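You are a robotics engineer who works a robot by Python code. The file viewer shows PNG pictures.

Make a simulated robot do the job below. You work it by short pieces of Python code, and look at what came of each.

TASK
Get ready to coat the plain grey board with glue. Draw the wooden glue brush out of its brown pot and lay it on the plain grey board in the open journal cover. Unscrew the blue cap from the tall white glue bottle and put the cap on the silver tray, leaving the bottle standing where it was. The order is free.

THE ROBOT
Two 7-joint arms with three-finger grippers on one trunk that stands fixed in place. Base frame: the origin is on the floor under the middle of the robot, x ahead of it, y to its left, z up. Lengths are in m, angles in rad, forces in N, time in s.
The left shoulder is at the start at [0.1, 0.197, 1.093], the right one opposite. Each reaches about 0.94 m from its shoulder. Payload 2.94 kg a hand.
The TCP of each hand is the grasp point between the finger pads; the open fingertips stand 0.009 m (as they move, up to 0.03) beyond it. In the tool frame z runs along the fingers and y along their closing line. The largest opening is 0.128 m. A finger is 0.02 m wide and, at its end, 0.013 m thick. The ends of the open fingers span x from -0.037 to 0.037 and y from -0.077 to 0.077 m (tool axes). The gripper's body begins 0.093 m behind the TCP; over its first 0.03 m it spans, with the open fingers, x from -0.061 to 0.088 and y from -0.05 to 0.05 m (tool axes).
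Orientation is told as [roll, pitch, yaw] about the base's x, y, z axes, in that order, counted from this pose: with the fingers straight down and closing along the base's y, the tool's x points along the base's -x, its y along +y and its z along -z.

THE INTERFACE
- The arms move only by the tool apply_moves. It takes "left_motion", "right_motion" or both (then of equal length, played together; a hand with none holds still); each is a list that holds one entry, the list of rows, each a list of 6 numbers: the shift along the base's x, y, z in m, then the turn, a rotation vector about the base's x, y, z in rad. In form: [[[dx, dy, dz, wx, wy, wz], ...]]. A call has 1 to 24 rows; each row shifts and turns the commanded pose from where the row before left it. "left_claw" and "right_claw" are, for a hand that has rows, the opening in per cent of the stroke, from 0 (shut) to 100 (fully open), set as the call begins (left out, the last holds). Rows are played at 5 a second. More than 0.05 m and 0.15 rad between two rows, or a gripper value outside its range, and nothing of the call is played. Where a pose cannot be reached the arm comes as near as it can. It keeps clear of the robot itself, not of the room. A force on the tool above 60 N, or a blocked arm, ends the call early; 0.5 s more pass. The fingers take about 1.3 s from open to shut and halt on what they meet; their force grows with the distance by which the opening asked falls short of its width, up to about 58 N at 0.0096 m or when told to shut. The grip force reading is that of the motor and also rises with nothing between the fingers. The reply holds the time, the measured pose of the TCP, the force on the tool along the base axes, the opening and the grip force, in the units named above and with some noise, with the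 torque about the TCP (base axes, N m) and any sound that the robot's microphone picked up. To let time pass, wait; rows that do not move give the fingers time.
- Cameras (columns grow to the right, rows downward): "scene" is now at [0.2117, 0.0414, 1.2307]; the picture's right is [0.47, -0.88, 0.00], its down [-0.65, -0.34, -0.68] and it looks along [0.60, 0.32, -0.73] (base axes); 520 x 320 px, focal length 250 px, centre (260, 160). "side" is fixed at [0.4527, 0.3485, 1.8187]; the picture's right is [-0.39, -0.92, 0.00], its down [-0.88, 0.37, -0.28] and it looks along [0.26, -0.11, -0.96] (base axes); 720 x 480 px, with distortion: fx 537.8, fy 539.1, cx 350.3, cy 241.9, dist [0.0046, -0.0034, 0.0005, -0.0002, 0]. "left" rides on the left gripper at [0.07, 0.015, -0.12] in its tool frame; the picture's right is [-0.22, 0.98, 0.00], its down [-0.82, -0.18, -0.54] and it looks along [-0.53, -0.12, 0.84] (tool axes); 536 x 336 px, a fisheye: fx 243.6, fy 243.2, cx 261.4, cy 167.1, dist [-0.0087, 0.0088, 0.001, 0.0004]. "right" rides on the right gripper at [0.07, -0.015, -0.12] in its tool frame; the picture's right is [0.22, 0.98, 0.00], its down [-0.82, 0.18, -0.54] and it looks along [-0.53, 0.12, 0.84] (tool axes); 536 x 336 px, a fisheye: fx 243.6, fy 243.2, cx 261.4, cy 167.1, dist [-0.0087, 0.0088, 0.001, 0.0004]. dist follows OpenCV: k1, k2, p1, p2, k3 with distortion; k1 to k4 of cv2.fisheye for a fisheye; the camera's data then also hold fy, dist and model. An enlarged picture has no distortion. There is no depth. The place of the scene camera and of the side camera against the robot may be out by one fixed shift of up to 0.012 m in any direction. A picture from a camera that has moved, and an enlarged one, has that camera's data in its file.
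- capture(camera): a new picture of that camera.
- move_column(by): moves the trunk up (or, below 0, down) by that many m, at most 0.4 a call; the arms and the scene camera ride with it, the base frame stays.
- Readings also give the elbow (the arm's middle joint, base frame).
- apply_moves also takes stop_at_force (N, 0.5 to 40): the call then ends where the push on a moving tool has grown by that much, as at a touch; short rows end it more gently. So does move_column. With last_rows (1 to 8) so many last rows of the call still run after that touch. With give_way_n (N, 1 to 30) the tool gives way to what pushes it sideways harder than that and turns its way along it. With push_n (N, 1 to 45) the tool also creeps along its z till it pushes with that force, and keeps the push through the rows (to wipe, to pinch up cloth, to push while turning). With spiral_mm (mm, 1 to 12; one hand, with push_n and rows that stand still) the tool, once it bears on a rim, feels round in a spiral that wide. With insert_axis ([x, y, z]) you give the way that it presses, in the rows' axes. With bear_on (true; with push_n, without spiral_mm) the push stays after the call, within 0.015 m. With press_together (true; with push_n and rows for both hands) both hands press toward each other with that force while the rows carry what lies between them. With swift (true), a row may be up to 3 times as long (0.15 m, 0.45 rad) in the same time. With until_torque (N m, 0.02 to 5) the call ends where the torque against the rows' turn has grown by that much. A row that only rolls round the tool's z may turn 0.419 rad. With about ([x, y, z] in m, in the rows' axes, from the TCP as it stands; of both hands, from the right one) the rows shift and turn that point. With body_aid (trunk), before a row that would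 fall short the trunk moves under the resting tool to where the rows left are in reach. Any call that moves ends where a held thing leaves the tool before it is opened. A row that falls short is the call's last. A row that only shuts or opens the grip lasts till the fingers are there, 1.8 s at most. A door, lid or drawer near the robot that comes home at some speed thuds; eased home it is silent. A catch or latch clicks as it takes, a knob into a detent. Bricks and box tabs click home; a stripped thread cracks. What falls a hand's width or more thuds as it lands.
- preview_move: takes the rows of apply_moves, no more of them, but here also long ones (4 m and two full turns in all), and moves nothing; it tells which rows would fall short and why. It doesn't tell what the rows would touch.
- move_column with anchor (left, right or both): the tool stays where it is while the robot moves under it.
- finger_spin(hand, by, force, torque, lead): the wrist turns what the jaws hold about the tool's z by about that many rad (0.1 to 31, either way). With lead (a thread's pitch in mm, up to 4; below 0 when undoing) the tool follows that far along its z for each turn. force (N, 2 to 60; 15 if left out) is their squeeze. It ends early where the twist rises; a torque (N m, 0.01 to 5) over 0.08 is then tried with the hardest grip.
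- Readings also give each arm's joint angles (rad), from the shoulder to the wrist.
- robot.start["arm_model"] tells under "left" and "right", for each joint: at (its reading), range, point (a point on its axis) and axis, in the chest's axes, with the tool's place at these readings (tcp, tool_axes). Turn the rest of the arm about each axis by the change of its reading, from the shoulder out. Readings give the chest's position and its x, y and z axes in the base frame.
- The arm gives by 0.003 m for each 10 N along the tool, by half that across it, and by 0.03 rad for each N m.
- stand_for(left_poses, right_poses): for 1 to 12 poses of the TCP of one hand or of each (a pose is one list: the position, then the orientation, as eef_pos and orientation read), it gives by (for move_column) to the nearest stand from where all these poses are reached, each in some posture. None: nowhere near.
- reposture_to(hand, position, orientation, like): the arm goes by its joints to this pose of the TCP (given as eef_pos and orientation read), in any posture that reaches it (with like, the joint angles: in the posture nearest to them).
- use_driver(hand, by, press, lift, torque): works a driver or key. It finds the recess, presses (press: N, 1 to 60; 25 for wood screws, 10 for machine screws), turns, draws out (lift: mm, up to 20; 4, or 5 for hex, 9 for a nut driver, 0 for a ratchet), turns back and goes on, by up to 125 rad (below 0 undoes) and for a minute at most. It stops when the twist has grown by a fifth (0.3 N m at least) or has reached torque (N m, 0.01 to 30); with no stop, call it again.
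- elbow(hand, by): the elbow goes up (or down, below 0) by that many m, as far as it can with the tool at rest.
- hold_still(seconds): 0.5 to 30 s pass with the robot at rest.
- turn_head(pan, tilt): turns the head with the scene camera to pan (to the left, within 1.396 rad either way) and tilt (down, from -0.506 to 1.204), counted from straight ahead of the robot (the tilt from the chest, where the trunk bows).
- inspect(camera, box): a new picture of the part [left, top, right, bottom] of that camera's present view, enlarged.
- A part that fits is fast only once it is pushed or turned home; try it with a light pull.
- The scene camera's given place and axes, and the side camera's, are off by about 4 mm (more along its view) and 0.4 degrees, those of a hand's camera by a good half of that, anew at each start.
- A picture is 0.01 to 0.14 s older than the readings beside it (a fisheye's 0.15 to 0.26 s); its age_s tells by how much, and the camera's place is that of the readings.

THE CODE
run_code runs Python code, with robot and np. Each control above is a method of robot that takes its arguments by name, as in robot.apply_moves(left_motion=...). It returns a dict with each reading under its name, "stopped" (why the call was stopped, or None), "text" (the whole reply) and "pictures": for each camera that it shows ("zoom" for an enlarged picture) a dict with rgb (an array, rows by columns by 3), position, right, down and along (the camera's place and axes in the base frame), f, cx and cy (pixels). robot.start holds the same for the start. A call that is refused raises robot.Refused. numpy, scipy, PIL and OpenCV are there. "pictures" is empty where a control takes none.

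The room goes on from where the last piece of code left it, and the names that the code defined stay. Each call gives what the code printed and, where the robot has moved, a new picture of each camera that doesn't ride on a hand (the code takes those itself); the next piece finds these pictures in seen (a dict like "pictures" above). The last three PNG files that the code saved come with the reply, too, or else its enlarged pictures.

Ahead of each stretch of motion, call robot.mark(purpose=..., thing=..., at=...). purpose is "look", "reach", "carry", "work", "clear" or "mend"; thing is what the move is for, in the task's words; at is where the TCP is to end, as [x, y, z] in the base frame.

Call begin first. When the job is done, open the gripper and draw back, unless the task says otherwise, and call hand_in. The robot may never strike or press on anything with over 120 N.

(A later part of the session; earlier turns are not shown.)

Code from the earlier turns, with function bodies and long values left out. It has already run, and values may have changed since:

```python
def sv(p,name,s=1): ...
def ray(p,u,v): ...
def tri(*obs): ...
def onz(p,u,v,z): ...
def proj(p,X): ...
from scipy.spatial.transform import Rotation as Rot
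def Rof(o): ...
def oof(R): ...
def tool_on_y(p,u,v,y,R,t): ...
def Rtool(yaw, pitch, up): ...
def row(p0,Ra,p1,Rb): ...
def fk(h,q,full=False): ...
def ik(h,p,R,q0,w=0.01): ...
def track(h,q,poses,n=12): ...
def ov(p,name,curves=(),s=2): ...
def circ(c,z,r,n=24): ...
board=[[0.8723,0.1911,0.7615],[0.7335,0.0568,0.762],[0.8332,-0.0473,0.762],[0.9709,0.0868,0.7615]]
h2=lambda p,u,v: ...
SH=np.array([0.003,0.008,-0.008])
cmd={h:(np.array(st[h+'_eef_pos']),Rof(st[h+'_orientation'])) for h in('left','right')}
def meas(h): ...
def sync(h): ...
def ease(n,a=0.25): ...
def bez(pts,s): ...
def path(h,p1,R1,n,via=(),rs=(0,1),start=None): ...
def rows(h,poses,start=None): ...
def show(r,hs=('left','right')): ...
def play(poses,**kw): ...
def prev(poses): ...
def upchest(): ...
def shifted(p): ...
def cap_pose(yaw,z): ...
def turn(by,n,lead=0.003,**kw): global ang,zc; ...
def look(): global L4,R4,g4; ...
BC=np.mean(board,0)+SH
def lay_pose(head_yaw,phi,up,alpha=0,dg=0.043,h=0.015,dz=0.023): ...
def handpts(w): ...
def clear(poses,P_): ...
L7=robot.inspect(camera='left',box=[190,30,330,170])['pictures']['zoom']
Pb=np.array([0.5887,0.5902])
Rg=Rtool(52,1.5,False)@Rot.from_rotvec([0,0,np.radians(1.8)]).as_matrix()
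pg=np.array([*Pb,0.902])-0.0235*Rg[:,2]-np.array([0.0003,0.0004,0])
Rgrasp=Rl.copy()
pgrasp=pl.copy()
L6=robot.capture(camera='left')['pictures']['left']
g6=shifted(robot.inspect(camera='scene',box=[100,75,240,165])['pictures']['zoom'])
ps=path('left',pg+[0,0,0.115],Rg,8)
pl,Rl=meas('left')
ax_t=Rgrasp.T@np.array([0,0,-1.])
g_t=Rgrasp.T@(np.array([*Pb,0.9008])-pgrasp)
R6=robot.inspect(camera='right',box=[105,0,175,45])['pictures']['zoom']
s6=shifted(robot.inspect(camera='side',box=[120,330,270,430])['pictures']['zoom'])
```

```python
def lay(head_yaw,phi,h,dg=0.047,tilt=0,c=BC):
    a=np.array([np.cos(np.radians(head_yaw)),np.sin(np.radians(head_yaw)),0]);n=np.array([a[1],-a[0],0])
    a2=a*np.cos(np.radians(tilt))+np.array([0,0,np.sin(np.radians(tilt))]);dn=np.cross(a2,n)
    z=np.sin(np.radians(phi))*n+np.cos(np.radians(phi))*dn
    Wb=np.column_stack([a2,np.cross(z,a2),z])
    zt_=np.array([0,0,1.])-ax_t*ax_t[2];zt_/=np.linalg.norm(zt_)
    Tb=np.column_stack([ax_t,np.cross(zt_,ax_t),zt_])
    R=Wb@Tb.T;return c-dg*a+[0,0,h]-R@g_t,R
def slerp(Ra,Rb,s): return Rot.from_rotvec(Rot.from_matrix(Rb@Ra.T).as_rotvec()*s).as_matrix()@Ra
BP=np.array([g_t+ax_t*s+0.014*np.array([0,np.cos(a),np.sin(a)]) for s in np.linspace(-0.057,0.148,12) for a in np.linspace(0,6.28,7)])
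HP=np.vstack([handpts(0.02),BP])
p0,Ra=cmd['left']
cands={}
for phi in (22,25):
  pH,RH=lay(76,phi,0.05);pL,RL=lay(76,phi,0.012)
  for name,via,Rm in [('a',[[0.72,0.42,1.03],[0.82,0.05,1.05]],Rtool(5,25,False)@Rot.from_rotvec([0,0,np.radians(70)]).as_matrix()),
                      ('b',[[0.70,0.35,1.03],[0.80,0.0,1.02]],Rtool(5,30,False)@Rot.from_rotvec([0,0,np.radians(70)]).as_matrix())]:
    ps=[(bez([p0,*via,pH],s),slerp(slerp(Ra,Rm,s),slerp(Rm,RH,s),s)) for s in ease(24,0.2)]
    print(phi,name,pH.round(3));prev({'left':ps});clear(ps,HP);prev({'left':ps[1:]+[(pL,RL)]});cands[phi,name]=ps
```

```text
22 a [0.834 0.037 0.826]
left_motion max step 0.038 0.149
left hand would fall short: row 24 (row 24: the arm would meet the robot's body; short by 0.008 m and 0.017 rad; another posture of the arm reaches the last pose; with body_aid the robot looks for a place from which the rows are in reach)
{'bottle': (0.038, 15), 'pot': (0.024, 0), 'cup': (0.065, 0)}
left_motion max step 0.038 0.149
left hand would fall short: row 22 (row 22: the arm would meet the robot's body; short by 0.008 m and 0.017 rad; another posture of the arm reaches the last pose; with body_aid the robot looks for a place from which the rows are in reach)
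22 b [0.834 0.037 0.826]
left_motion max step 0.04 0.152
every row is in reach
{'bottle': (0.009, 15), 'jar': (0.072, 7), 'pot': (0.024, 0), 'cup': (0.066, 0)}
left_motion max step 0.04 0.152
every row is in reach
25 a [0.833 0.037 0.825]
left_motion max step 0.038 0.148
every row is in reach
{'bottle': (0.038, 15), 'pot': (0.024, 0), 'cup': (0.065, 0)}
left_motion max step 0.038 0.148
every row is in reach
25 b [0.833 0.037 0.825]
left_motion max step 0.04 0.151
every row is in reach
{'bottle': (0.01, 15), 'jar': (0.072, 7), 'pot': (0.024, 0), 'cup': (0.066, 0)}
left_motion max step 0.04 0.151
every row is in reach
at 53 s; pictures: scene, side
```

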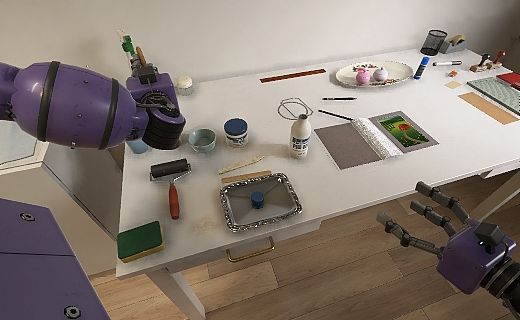

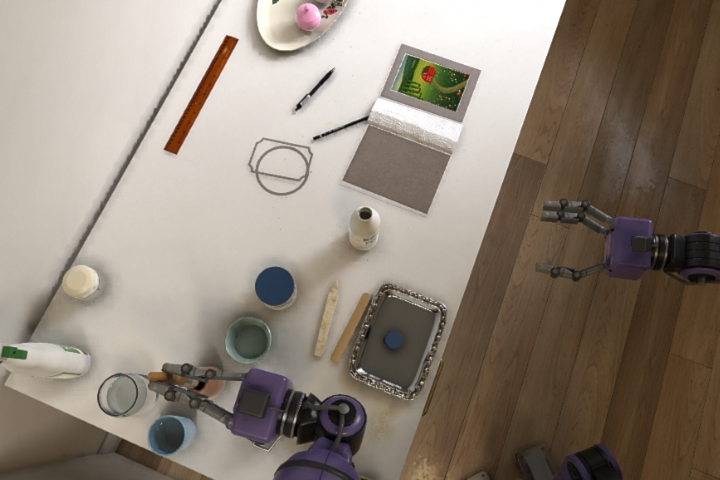

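```python
pH,RH=lay(76,25,0.045)
Rm=Rtool(5,25,False)@Rot.from_rotvec([0,0,np.radians(70)]).as_matrix()
via=[[0.73,0.42,1.04],[0.85,0.04,1.06]]
ps=[(bez([p0,*via,pH],s),slerp(slerp(Ra,Rm,s),slerp(Rm,RH,s),s)) for s in ease(24,0.2)]
clear(ps,HP)
if prev({'left':ps}):
    robot.mark(purpose='carry',thing='wooden glue brush',at=list(map(float,lay(76,25,0.012)[0])))
    r=play({'left':ps})
    def look2():
        global s7,R7,L7,pl,Rl
        pl,Rl=meas('left');cv=[[pl+Rl@(g_t+ax_t*s) for s in (-0.057,0,0.05,0.1,0.146)],np.array(board)+SH]
        s7=shifted(robot.inspect(camera='side',box=[310,110,490,230])['pictures']['zoom']);ov(s7,'a.png',cv)
        R7=robot.inspect(camera='right',box=[265,40,385,160])['pictures']['zoom'];ov(R7,'b.png',cv)
        L7=robot.capture(camera='left')['pictures']['left'];ov(L7,'c.png',cv)
    look2()
```

```text
{'bottle': (0.051, 15), 'pot': (0.025, 0), 'cup': (0.065, 0)}
left_motion max step 0.039 0.148
every row is in reach
t 57.8 stopped None
left [0.8332, 0.0385, 0.8181] [0.435, 0.031, -1.843] F [0.1, -0.4, -0.1] T [-0.04, 0.0, 0.0] w 0.0151 gf 22.6 q [1.593, 0.457, -0.829, 0.791, 0.853, -1.117, -1.239] el [0.4393, 0.213, 1.0662]
right [0.5698, -0.0882, 0.8781] [0.012, 1.31, -2.173] F [-0.6, -0.1, 0.7] T [-0.04, -0.02, 0.01] w 0.0955 gf 0.1 q [0.929, 1.304, -1.005, 1.979, -2.032, -0.141, -0.045] el [0.2423, -0.5088, 1.0847]
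["left joints allow a turn about the tool's z of: [1.571, -4.712]", 'chest position: [0.0544, 0.0005, 1.204]']
at 58 s; pictures: scene, side, a.png, b.png, c.png
```

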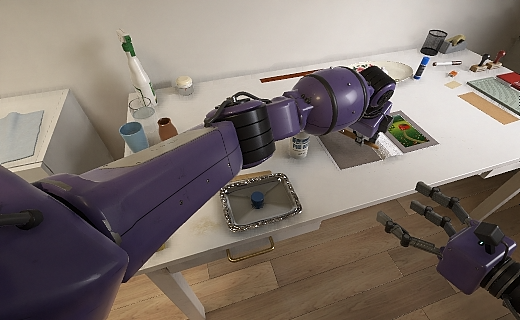

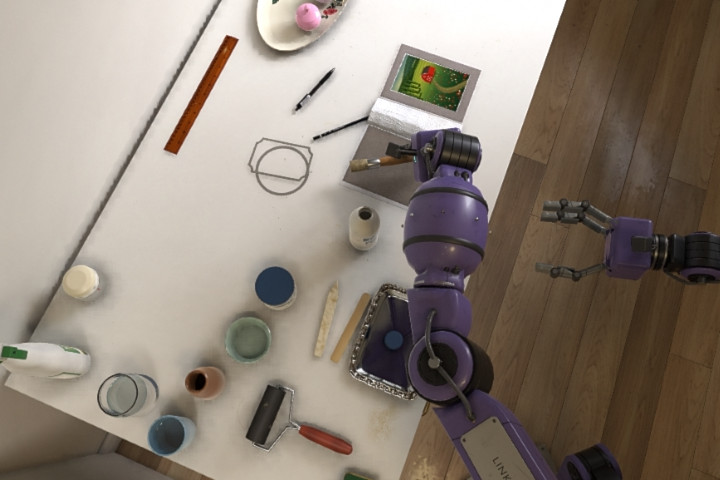

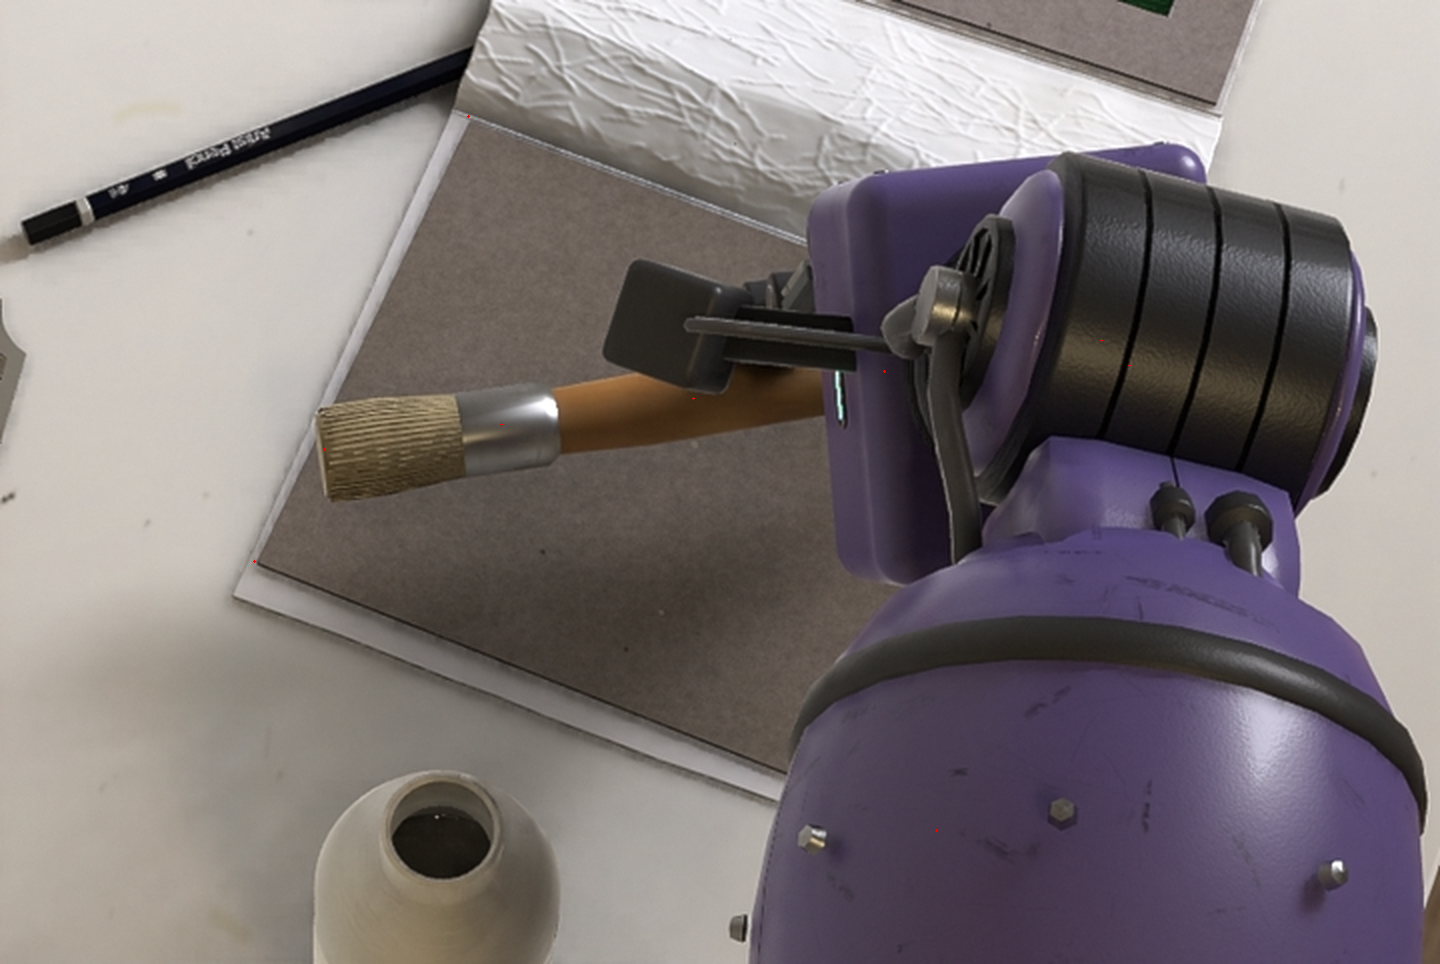

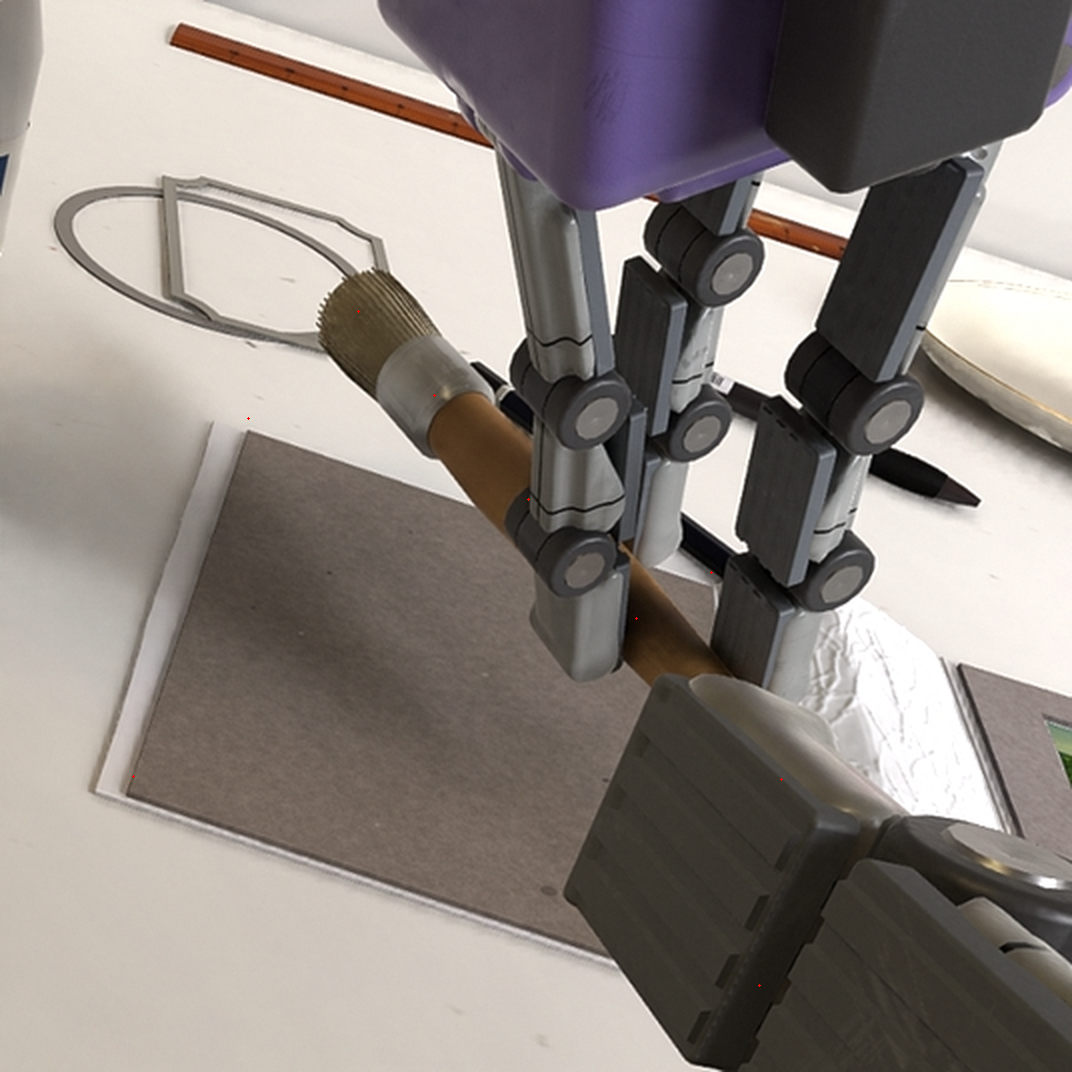

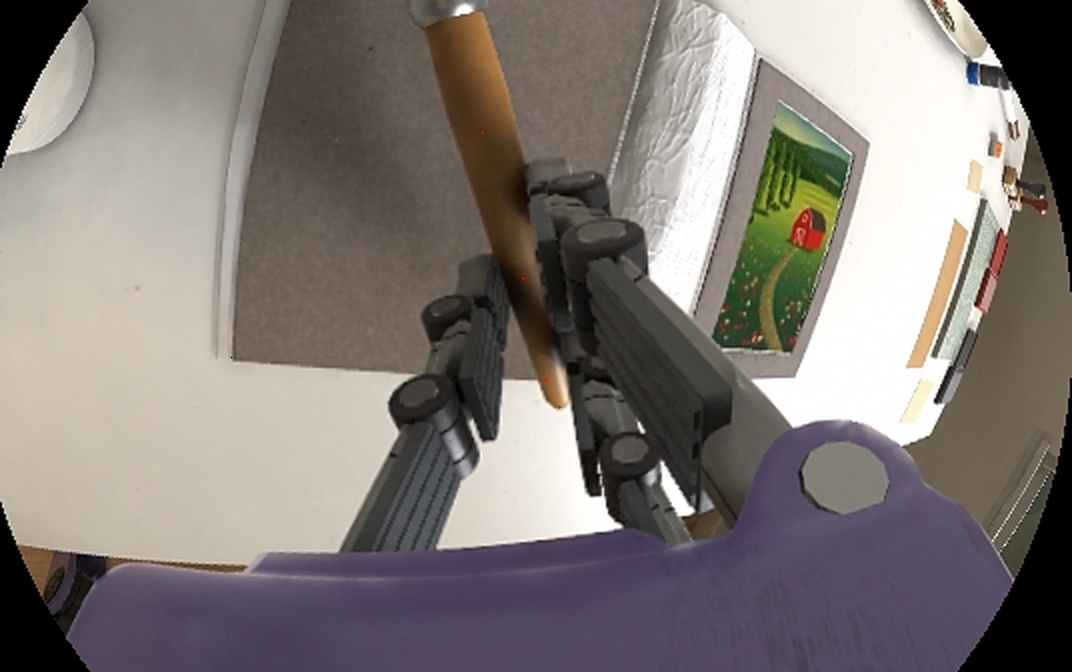

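```python
hs=[0.041,0.036,0.031,0.026,0.022,0.019,0.0172,0.0157,0.0143,0.013,0.0118,0.0106,0.0094,0.0082,0.007,0.0058]
ps=[lay(76,25-4*min(1,(i+1)/6),h,dg=0.0465) for i,h in enumerate(hs)]
if prev({'left':ps}):
    robot.mark(purpose='carry',thing='wooden glue brush',at=list(map(float,lay(76,21,0.012)[0])))
    r=play({'left':ps},stop_at_force=2.5)
    look2();print([(pl+Rl@(g_t+ax_t*s)).round(4) for s in (-0.057,0,0.146)])
    g7=shifted(robot.inspect(camera='scene',box=[310,120,400,175])['pictures']['zoom']);sv(g7,'c.png',2)
```

```text
left_motion max step 0.005 0.012
every row is in reach
t 61.1 stopped stopped in row 14 (left hand): the force on the tool changed by as much as was asked; the commanded pose now lies on the row's line, as far along as the tool got
left [0.8361, 0.037, 0.7866] [0.369, 0.038, -1.847] F [0.3, -0.2, 0.6] T [0.23, -0.06, 0.04] w 0.0151 gf 22.6 q [1.648, 0.347, -0.824, 0.524, 0.89, -1.073, -1.367] el [0.4407, 0.1703, 1.0713]
right [0.5695, -0.0882, 0.8784] [0.012, 1.31, -2.173] F [-0.1, 1.1, 0.7] T [-0.03, 0.0, -0.02] w 0.0955 gf 0.0 q [0.929, 1.304, -1.005, 1.979, -2.03, -0.141, -0.045] el [0.2423, -0.5088, 1.0847]
["left joints allow a turn about the tool's z of: [1.571, -4.538]", 'chest position: [0.054, 0.0005, 1.2041]', "stopped in row 14 (left hand): the force on the tool changed by as much as was asked; the commanded pose now lies on the row's line, as far along as the tool got"]
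[array([ 0.8312, -0.0205,  0.7641]), array([0.8454, 0.0347, 0.7644]), array([0.8818, 0.1761, 0.765 ])]
at 61 s; pictures: scene, side, a.png, b.png, c.png
```

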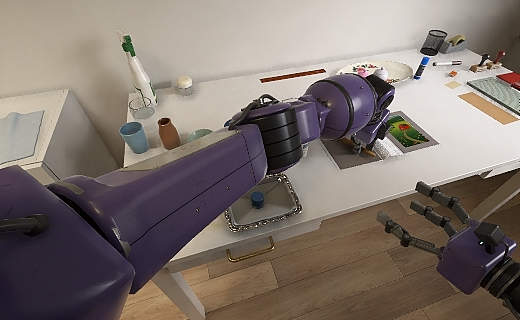

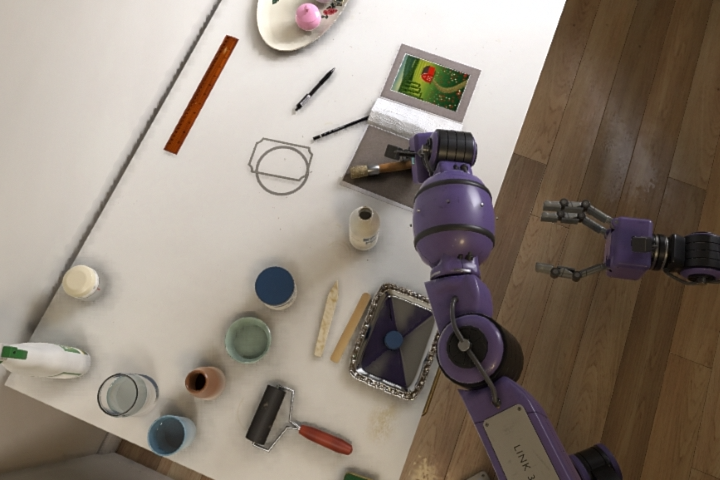

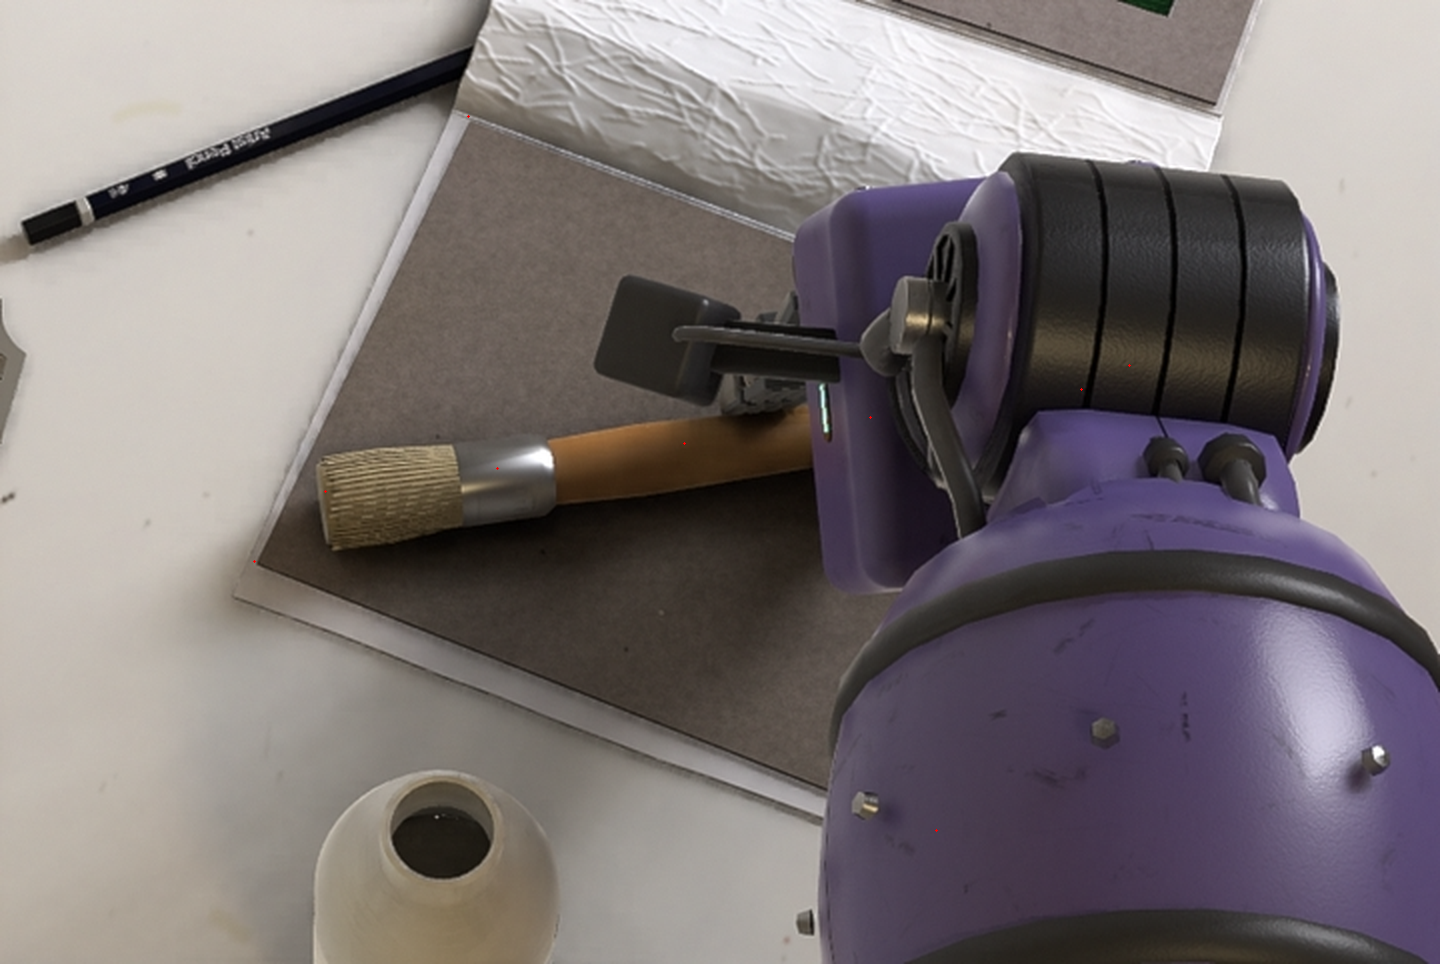

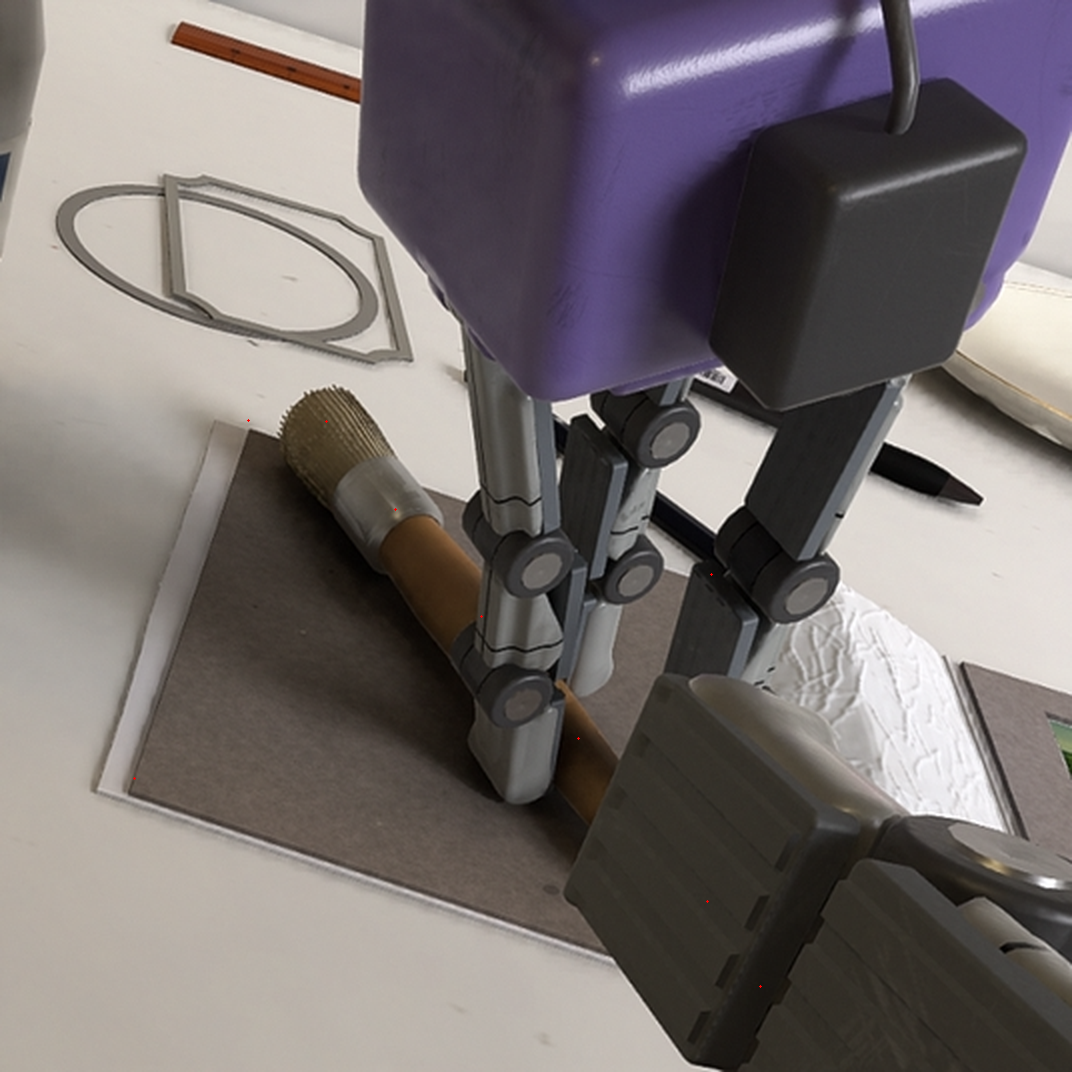

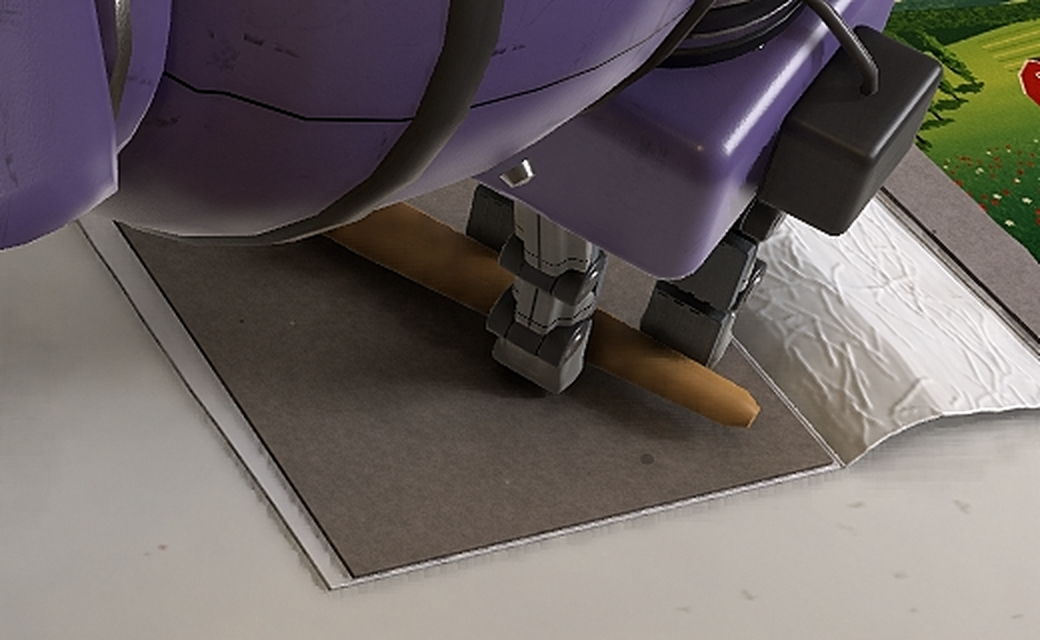

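```python
robot.mark(purpose='clear',thing='wooden glue brush',at=list(map(float,cmd['left'][0])))
r=play({'left':[cmd['left']]*2},left_claw=14)
r=play({'left':[cmd['left']]*2},left_claw=17)
look2()
g7=shifted(robot.inspect(camera='scene',box=[310,120,400,175])['pictures']['zoom']);sv(g7,'b.png',2)
```

```text
t 61.8 stopped None
left [0.8361, 0.0368, 0.7864] [0.361, 0.033, -1.847] F [-0.8, 0.0, 0.1] T [0.0, 0.02, 0.01] w 0.0185 gf 0.0 q [1.655, 0.342, -0.82, 0.504, 0.897, -1.075, -1.379] el [0.4415, 0.1707, 1.0744]
right [0.5697, -0.0882, 0.8783] [0.01, 1.31, -2.173] F [-0.8, -0.9, -0.5] T [-0.02, 0.03, -0.01] w 0.0955 gf 0.1 q [0.929, 1.304, -1.005, 1.979, -2.03, -0.141, -0.045] el [0.2423, -0.5088, 1.0847]
["left joints allow a turn about the tool's z of: [1.571, -4.538]", 'chest position: [0.0543, 0.0004, 1.204]']
t 62.4 stopped None
left [0.8363, 0.0367, 0.7869] [0.361, 0.032, -1.845] F [1.4, 0.1, 0.7] T [0.0, -0.05, 0.04] w 0.0212 gf 0.0 q [1.655, 0.342, -0.82, 0.506, 0.899, -1.075, -1.379] el [0.4415, 0.1707, 1.0744]
right [0.5697, -0.0883, 0.8783] [0.012, 1.31, -2.173] F [-0.3, 0.1, -0.3] T [0.02, 0.01, -0.02] w 0.0955 gf 0.1 q [0.929, 1.304, -1.005, 1.979, -2.03, -0.141, -0.045] el [0.2423, -0.5088, 1.0847]
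["left joints allow a turn about the tool's z of: [1.571, -4.538]", 'chest position: [0.0542, 0.0004, 1.204]']
at 62 s; pictures: scene, side, a.png, c.png, b.png
```

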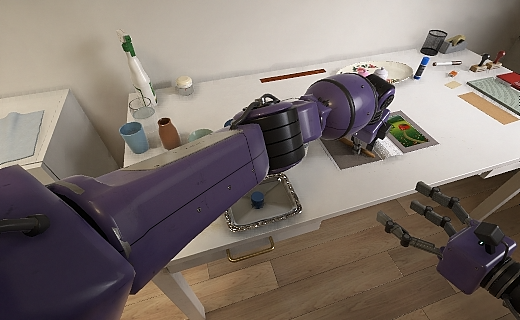

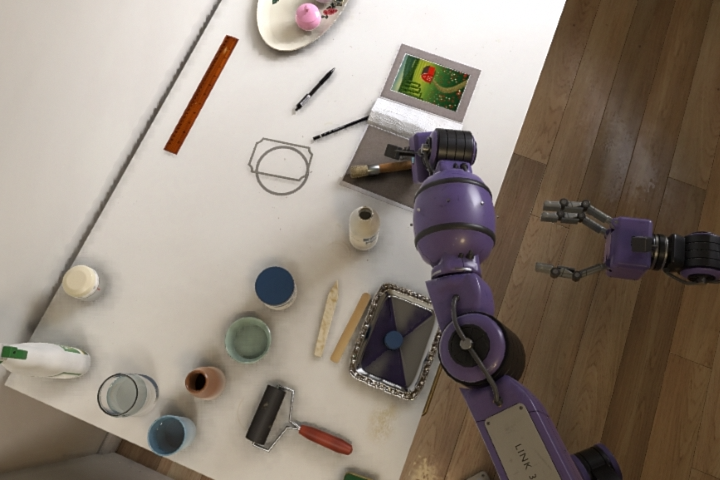

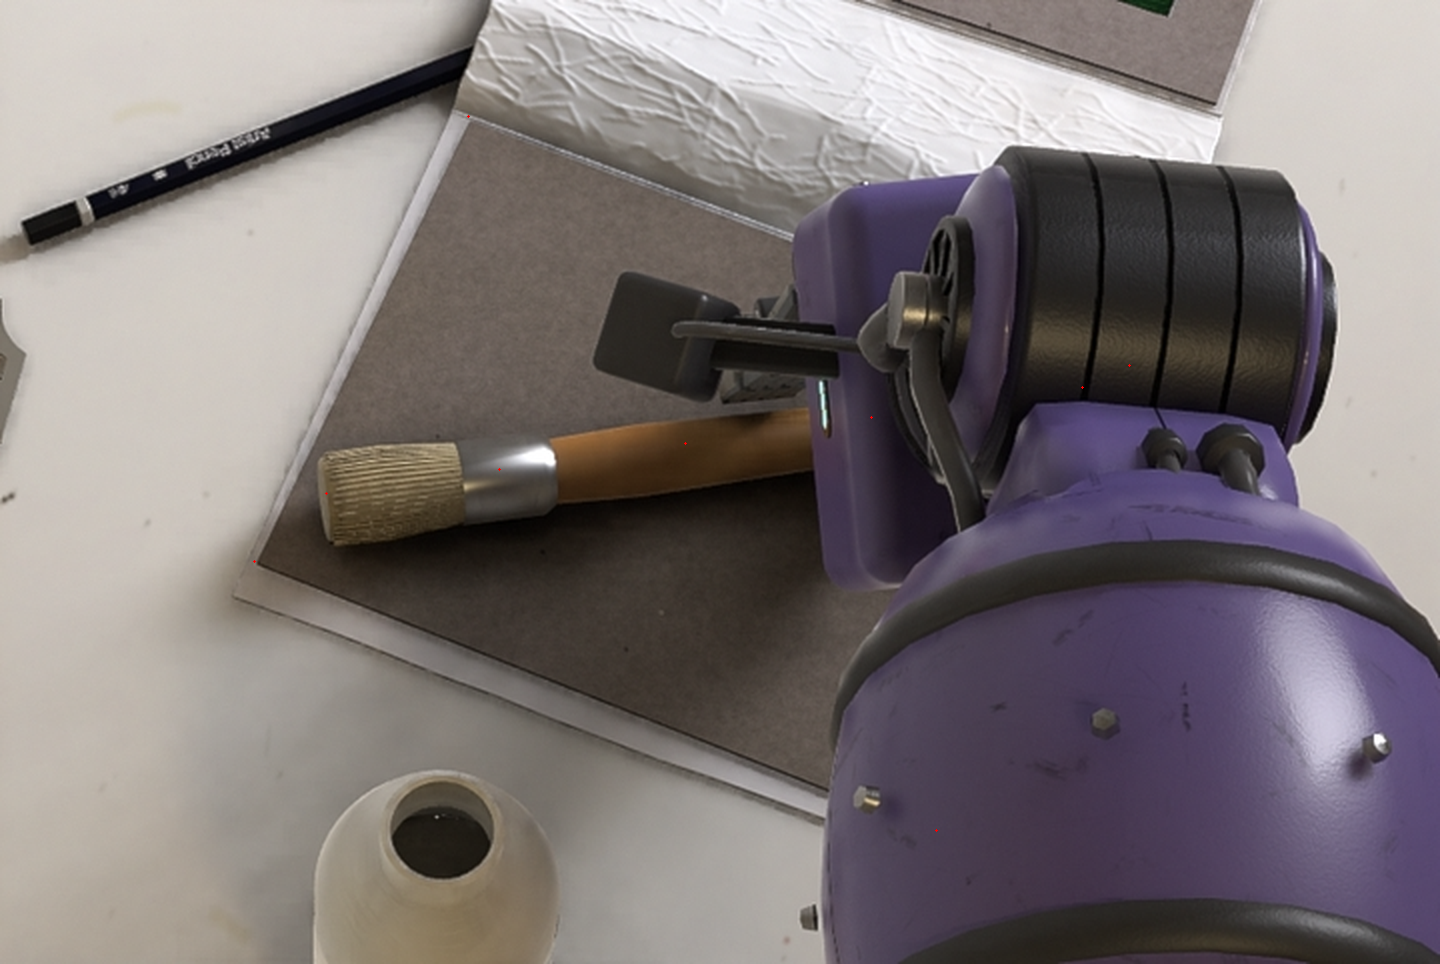

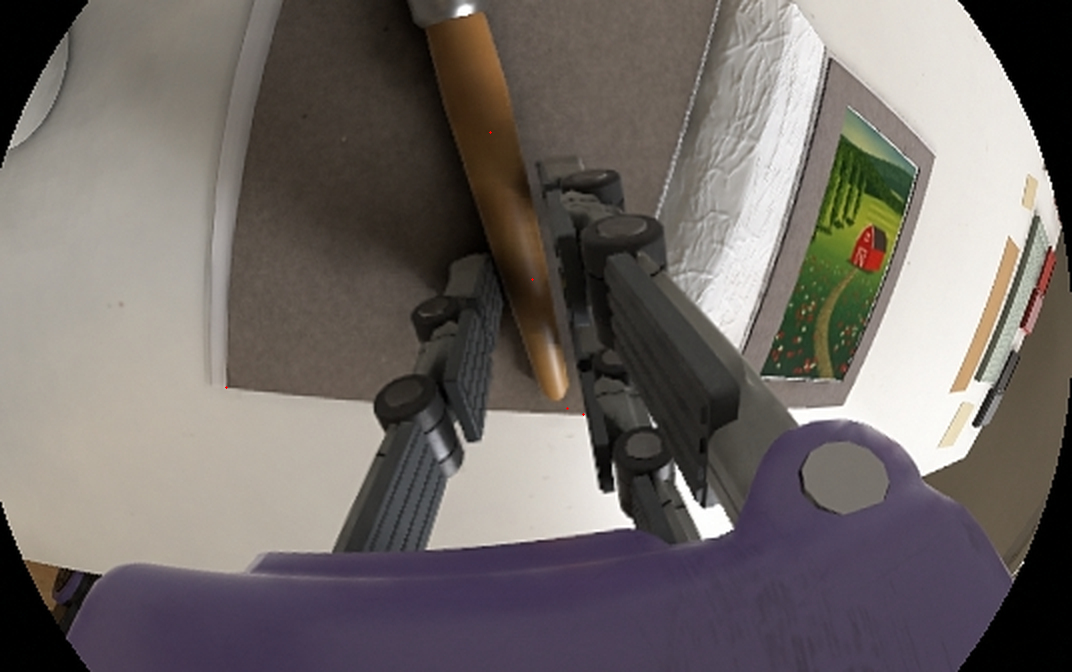

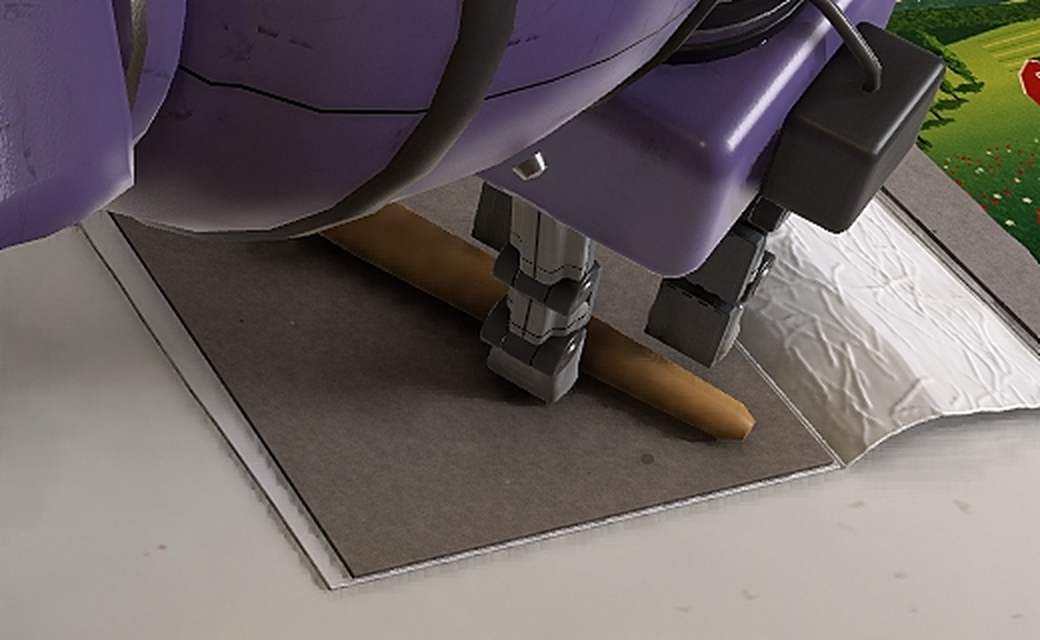

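```python
p0,Ra=cmd['left']
ps1=[(p0-Ra[:,2]*d,Ra) for d in (0.003,0.009,0.018,0.03)]
pe=np.array([0.58,0.24,1.02]);p1=ps1[-1][0]
ps2=path('left',pe,Ra,18,via=[p1+[-0.07,0.005,0.10],[0.66,0.08,1.0]],start=ps1[-1])
clear(ps2,handpts(0.128))
if prev({'left':ps1+ps2}):
    robot.mark(purpose='clear',thing='wooden glue brush',at=list(map(float,pe)))
    r=play({'left':ps1})
    if not r['stopped']: r=play({'left':ps2},left_claw=75)
    f1=robot.inspect(camera='side',box=[310,110,490,260])['pictures']['zoom'];sv(f1,'a.png',1.5)
    f2=robot.inspect(camera='scene',box=[200,90,440,240])['pictures']['zoom'];sv(f2,'b.png',2)
```

```text
{'bottle': (0.063, 1)}
left_motion max step 0.03 0.0
every row is in reach
t 63.7 stopped None
left [0.8249, 0.039, 0.8146] [0.363, 0.034, -1.846] F [0.1, 0.3, -0.2] T [-0.05, -0.01, 0.02] w 0.0212 gf 0.0 q [1.614, 0.433, -0.82, 0.737, 0.876, -1.182, -1.278] el [0.439, 0.2062, 1.0711]
right [0.5698, -0.0883, 0.8783] [0.012, 1.31, -2.173] F [1.1, -0.1, 0.7] T [0.01, 0.01, 0.03] w 0.0955 gf 0.0 q [0.929, 1.304, -1.007, 1.979, -2.03, -0.141, -0.045] el [0.2423, -0.5088, 1.0847]
["left joints allow a turn about the tool's z of: [1.745, -4.538]", 'chest position: [0.0543, 0.0004, 1.204]']
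t 67.7 stopped None
left [0.5797, 0.2394, 1.0204] [0.365, 0.03, -1.846] F [-0.4, 0.3, -0.2] T [0.0, -0.04, -0.01] w 0.0964 gf 0.1 q [1.164, 1.306, -0.368, 2.079, 1.281, -1.63, -0.941] el [0.2906, 0.4993, 1.1328]
right [0.5697, -0.0881, 0.8784] [0.012, 1.31, -2.171] F [-0.3, 0.0, -0.8] T [0.01, -0.01, -0.03] w 0.0955 gf 0.0 q [0.929, 1.306, -1.005, 1.979, -2.03, -0.141, -0.045] el [0.2409, -0.5133, 1.0837]
["left joints allow a turn about the tool's z of: [2.094, -4.014]", 'chest position: [0.0546, 0.0015, 1.2037]']
at 68 s; pictures: scene, side, a.png, b.png
```

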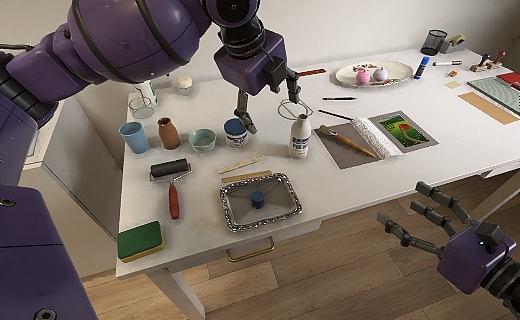

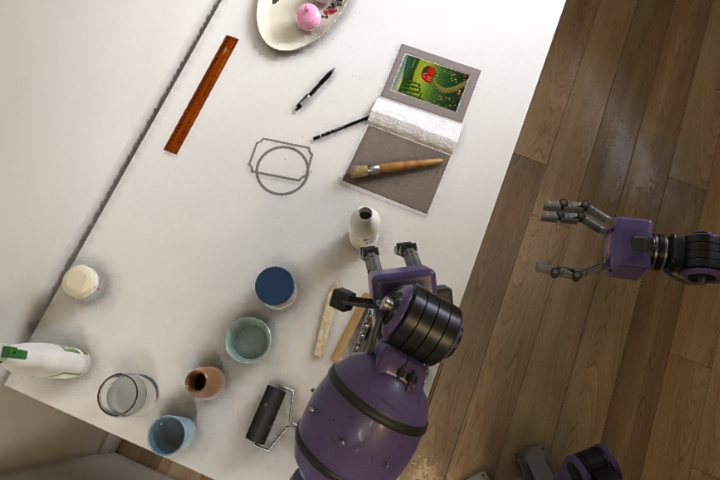

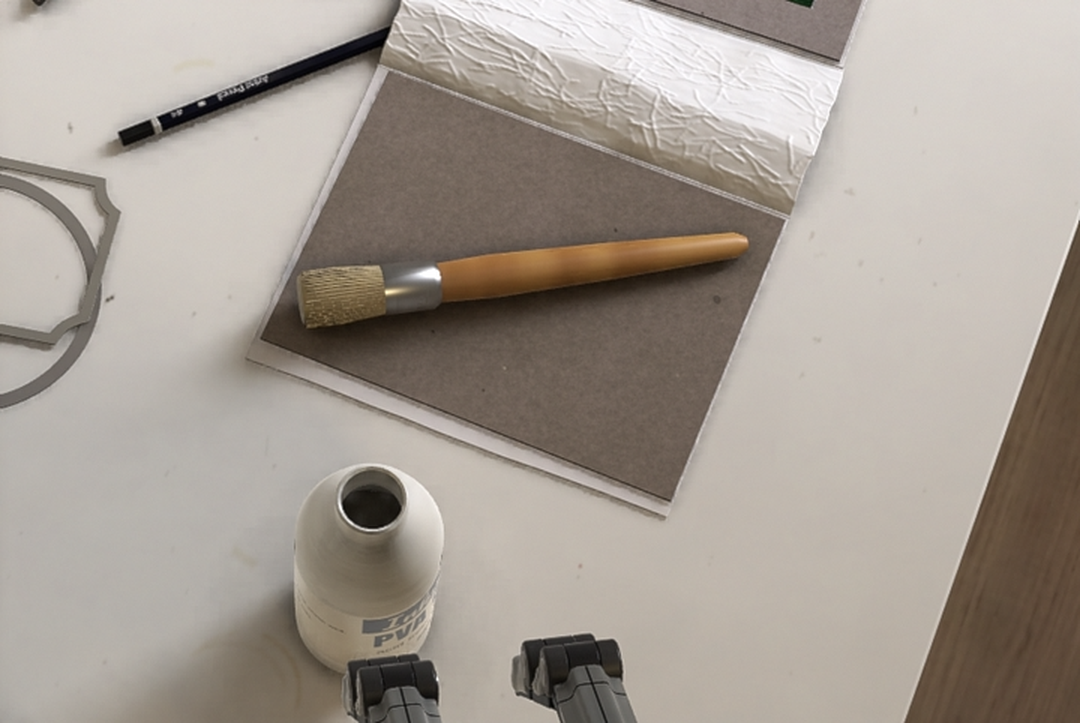

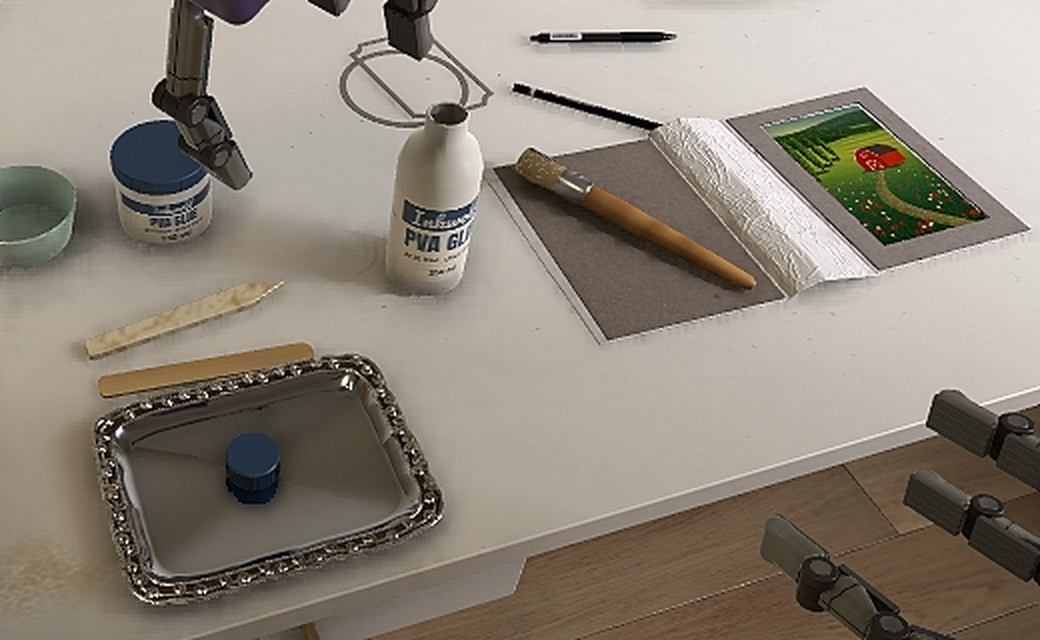

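Request:
hand_in()

```text
Handed in.
```

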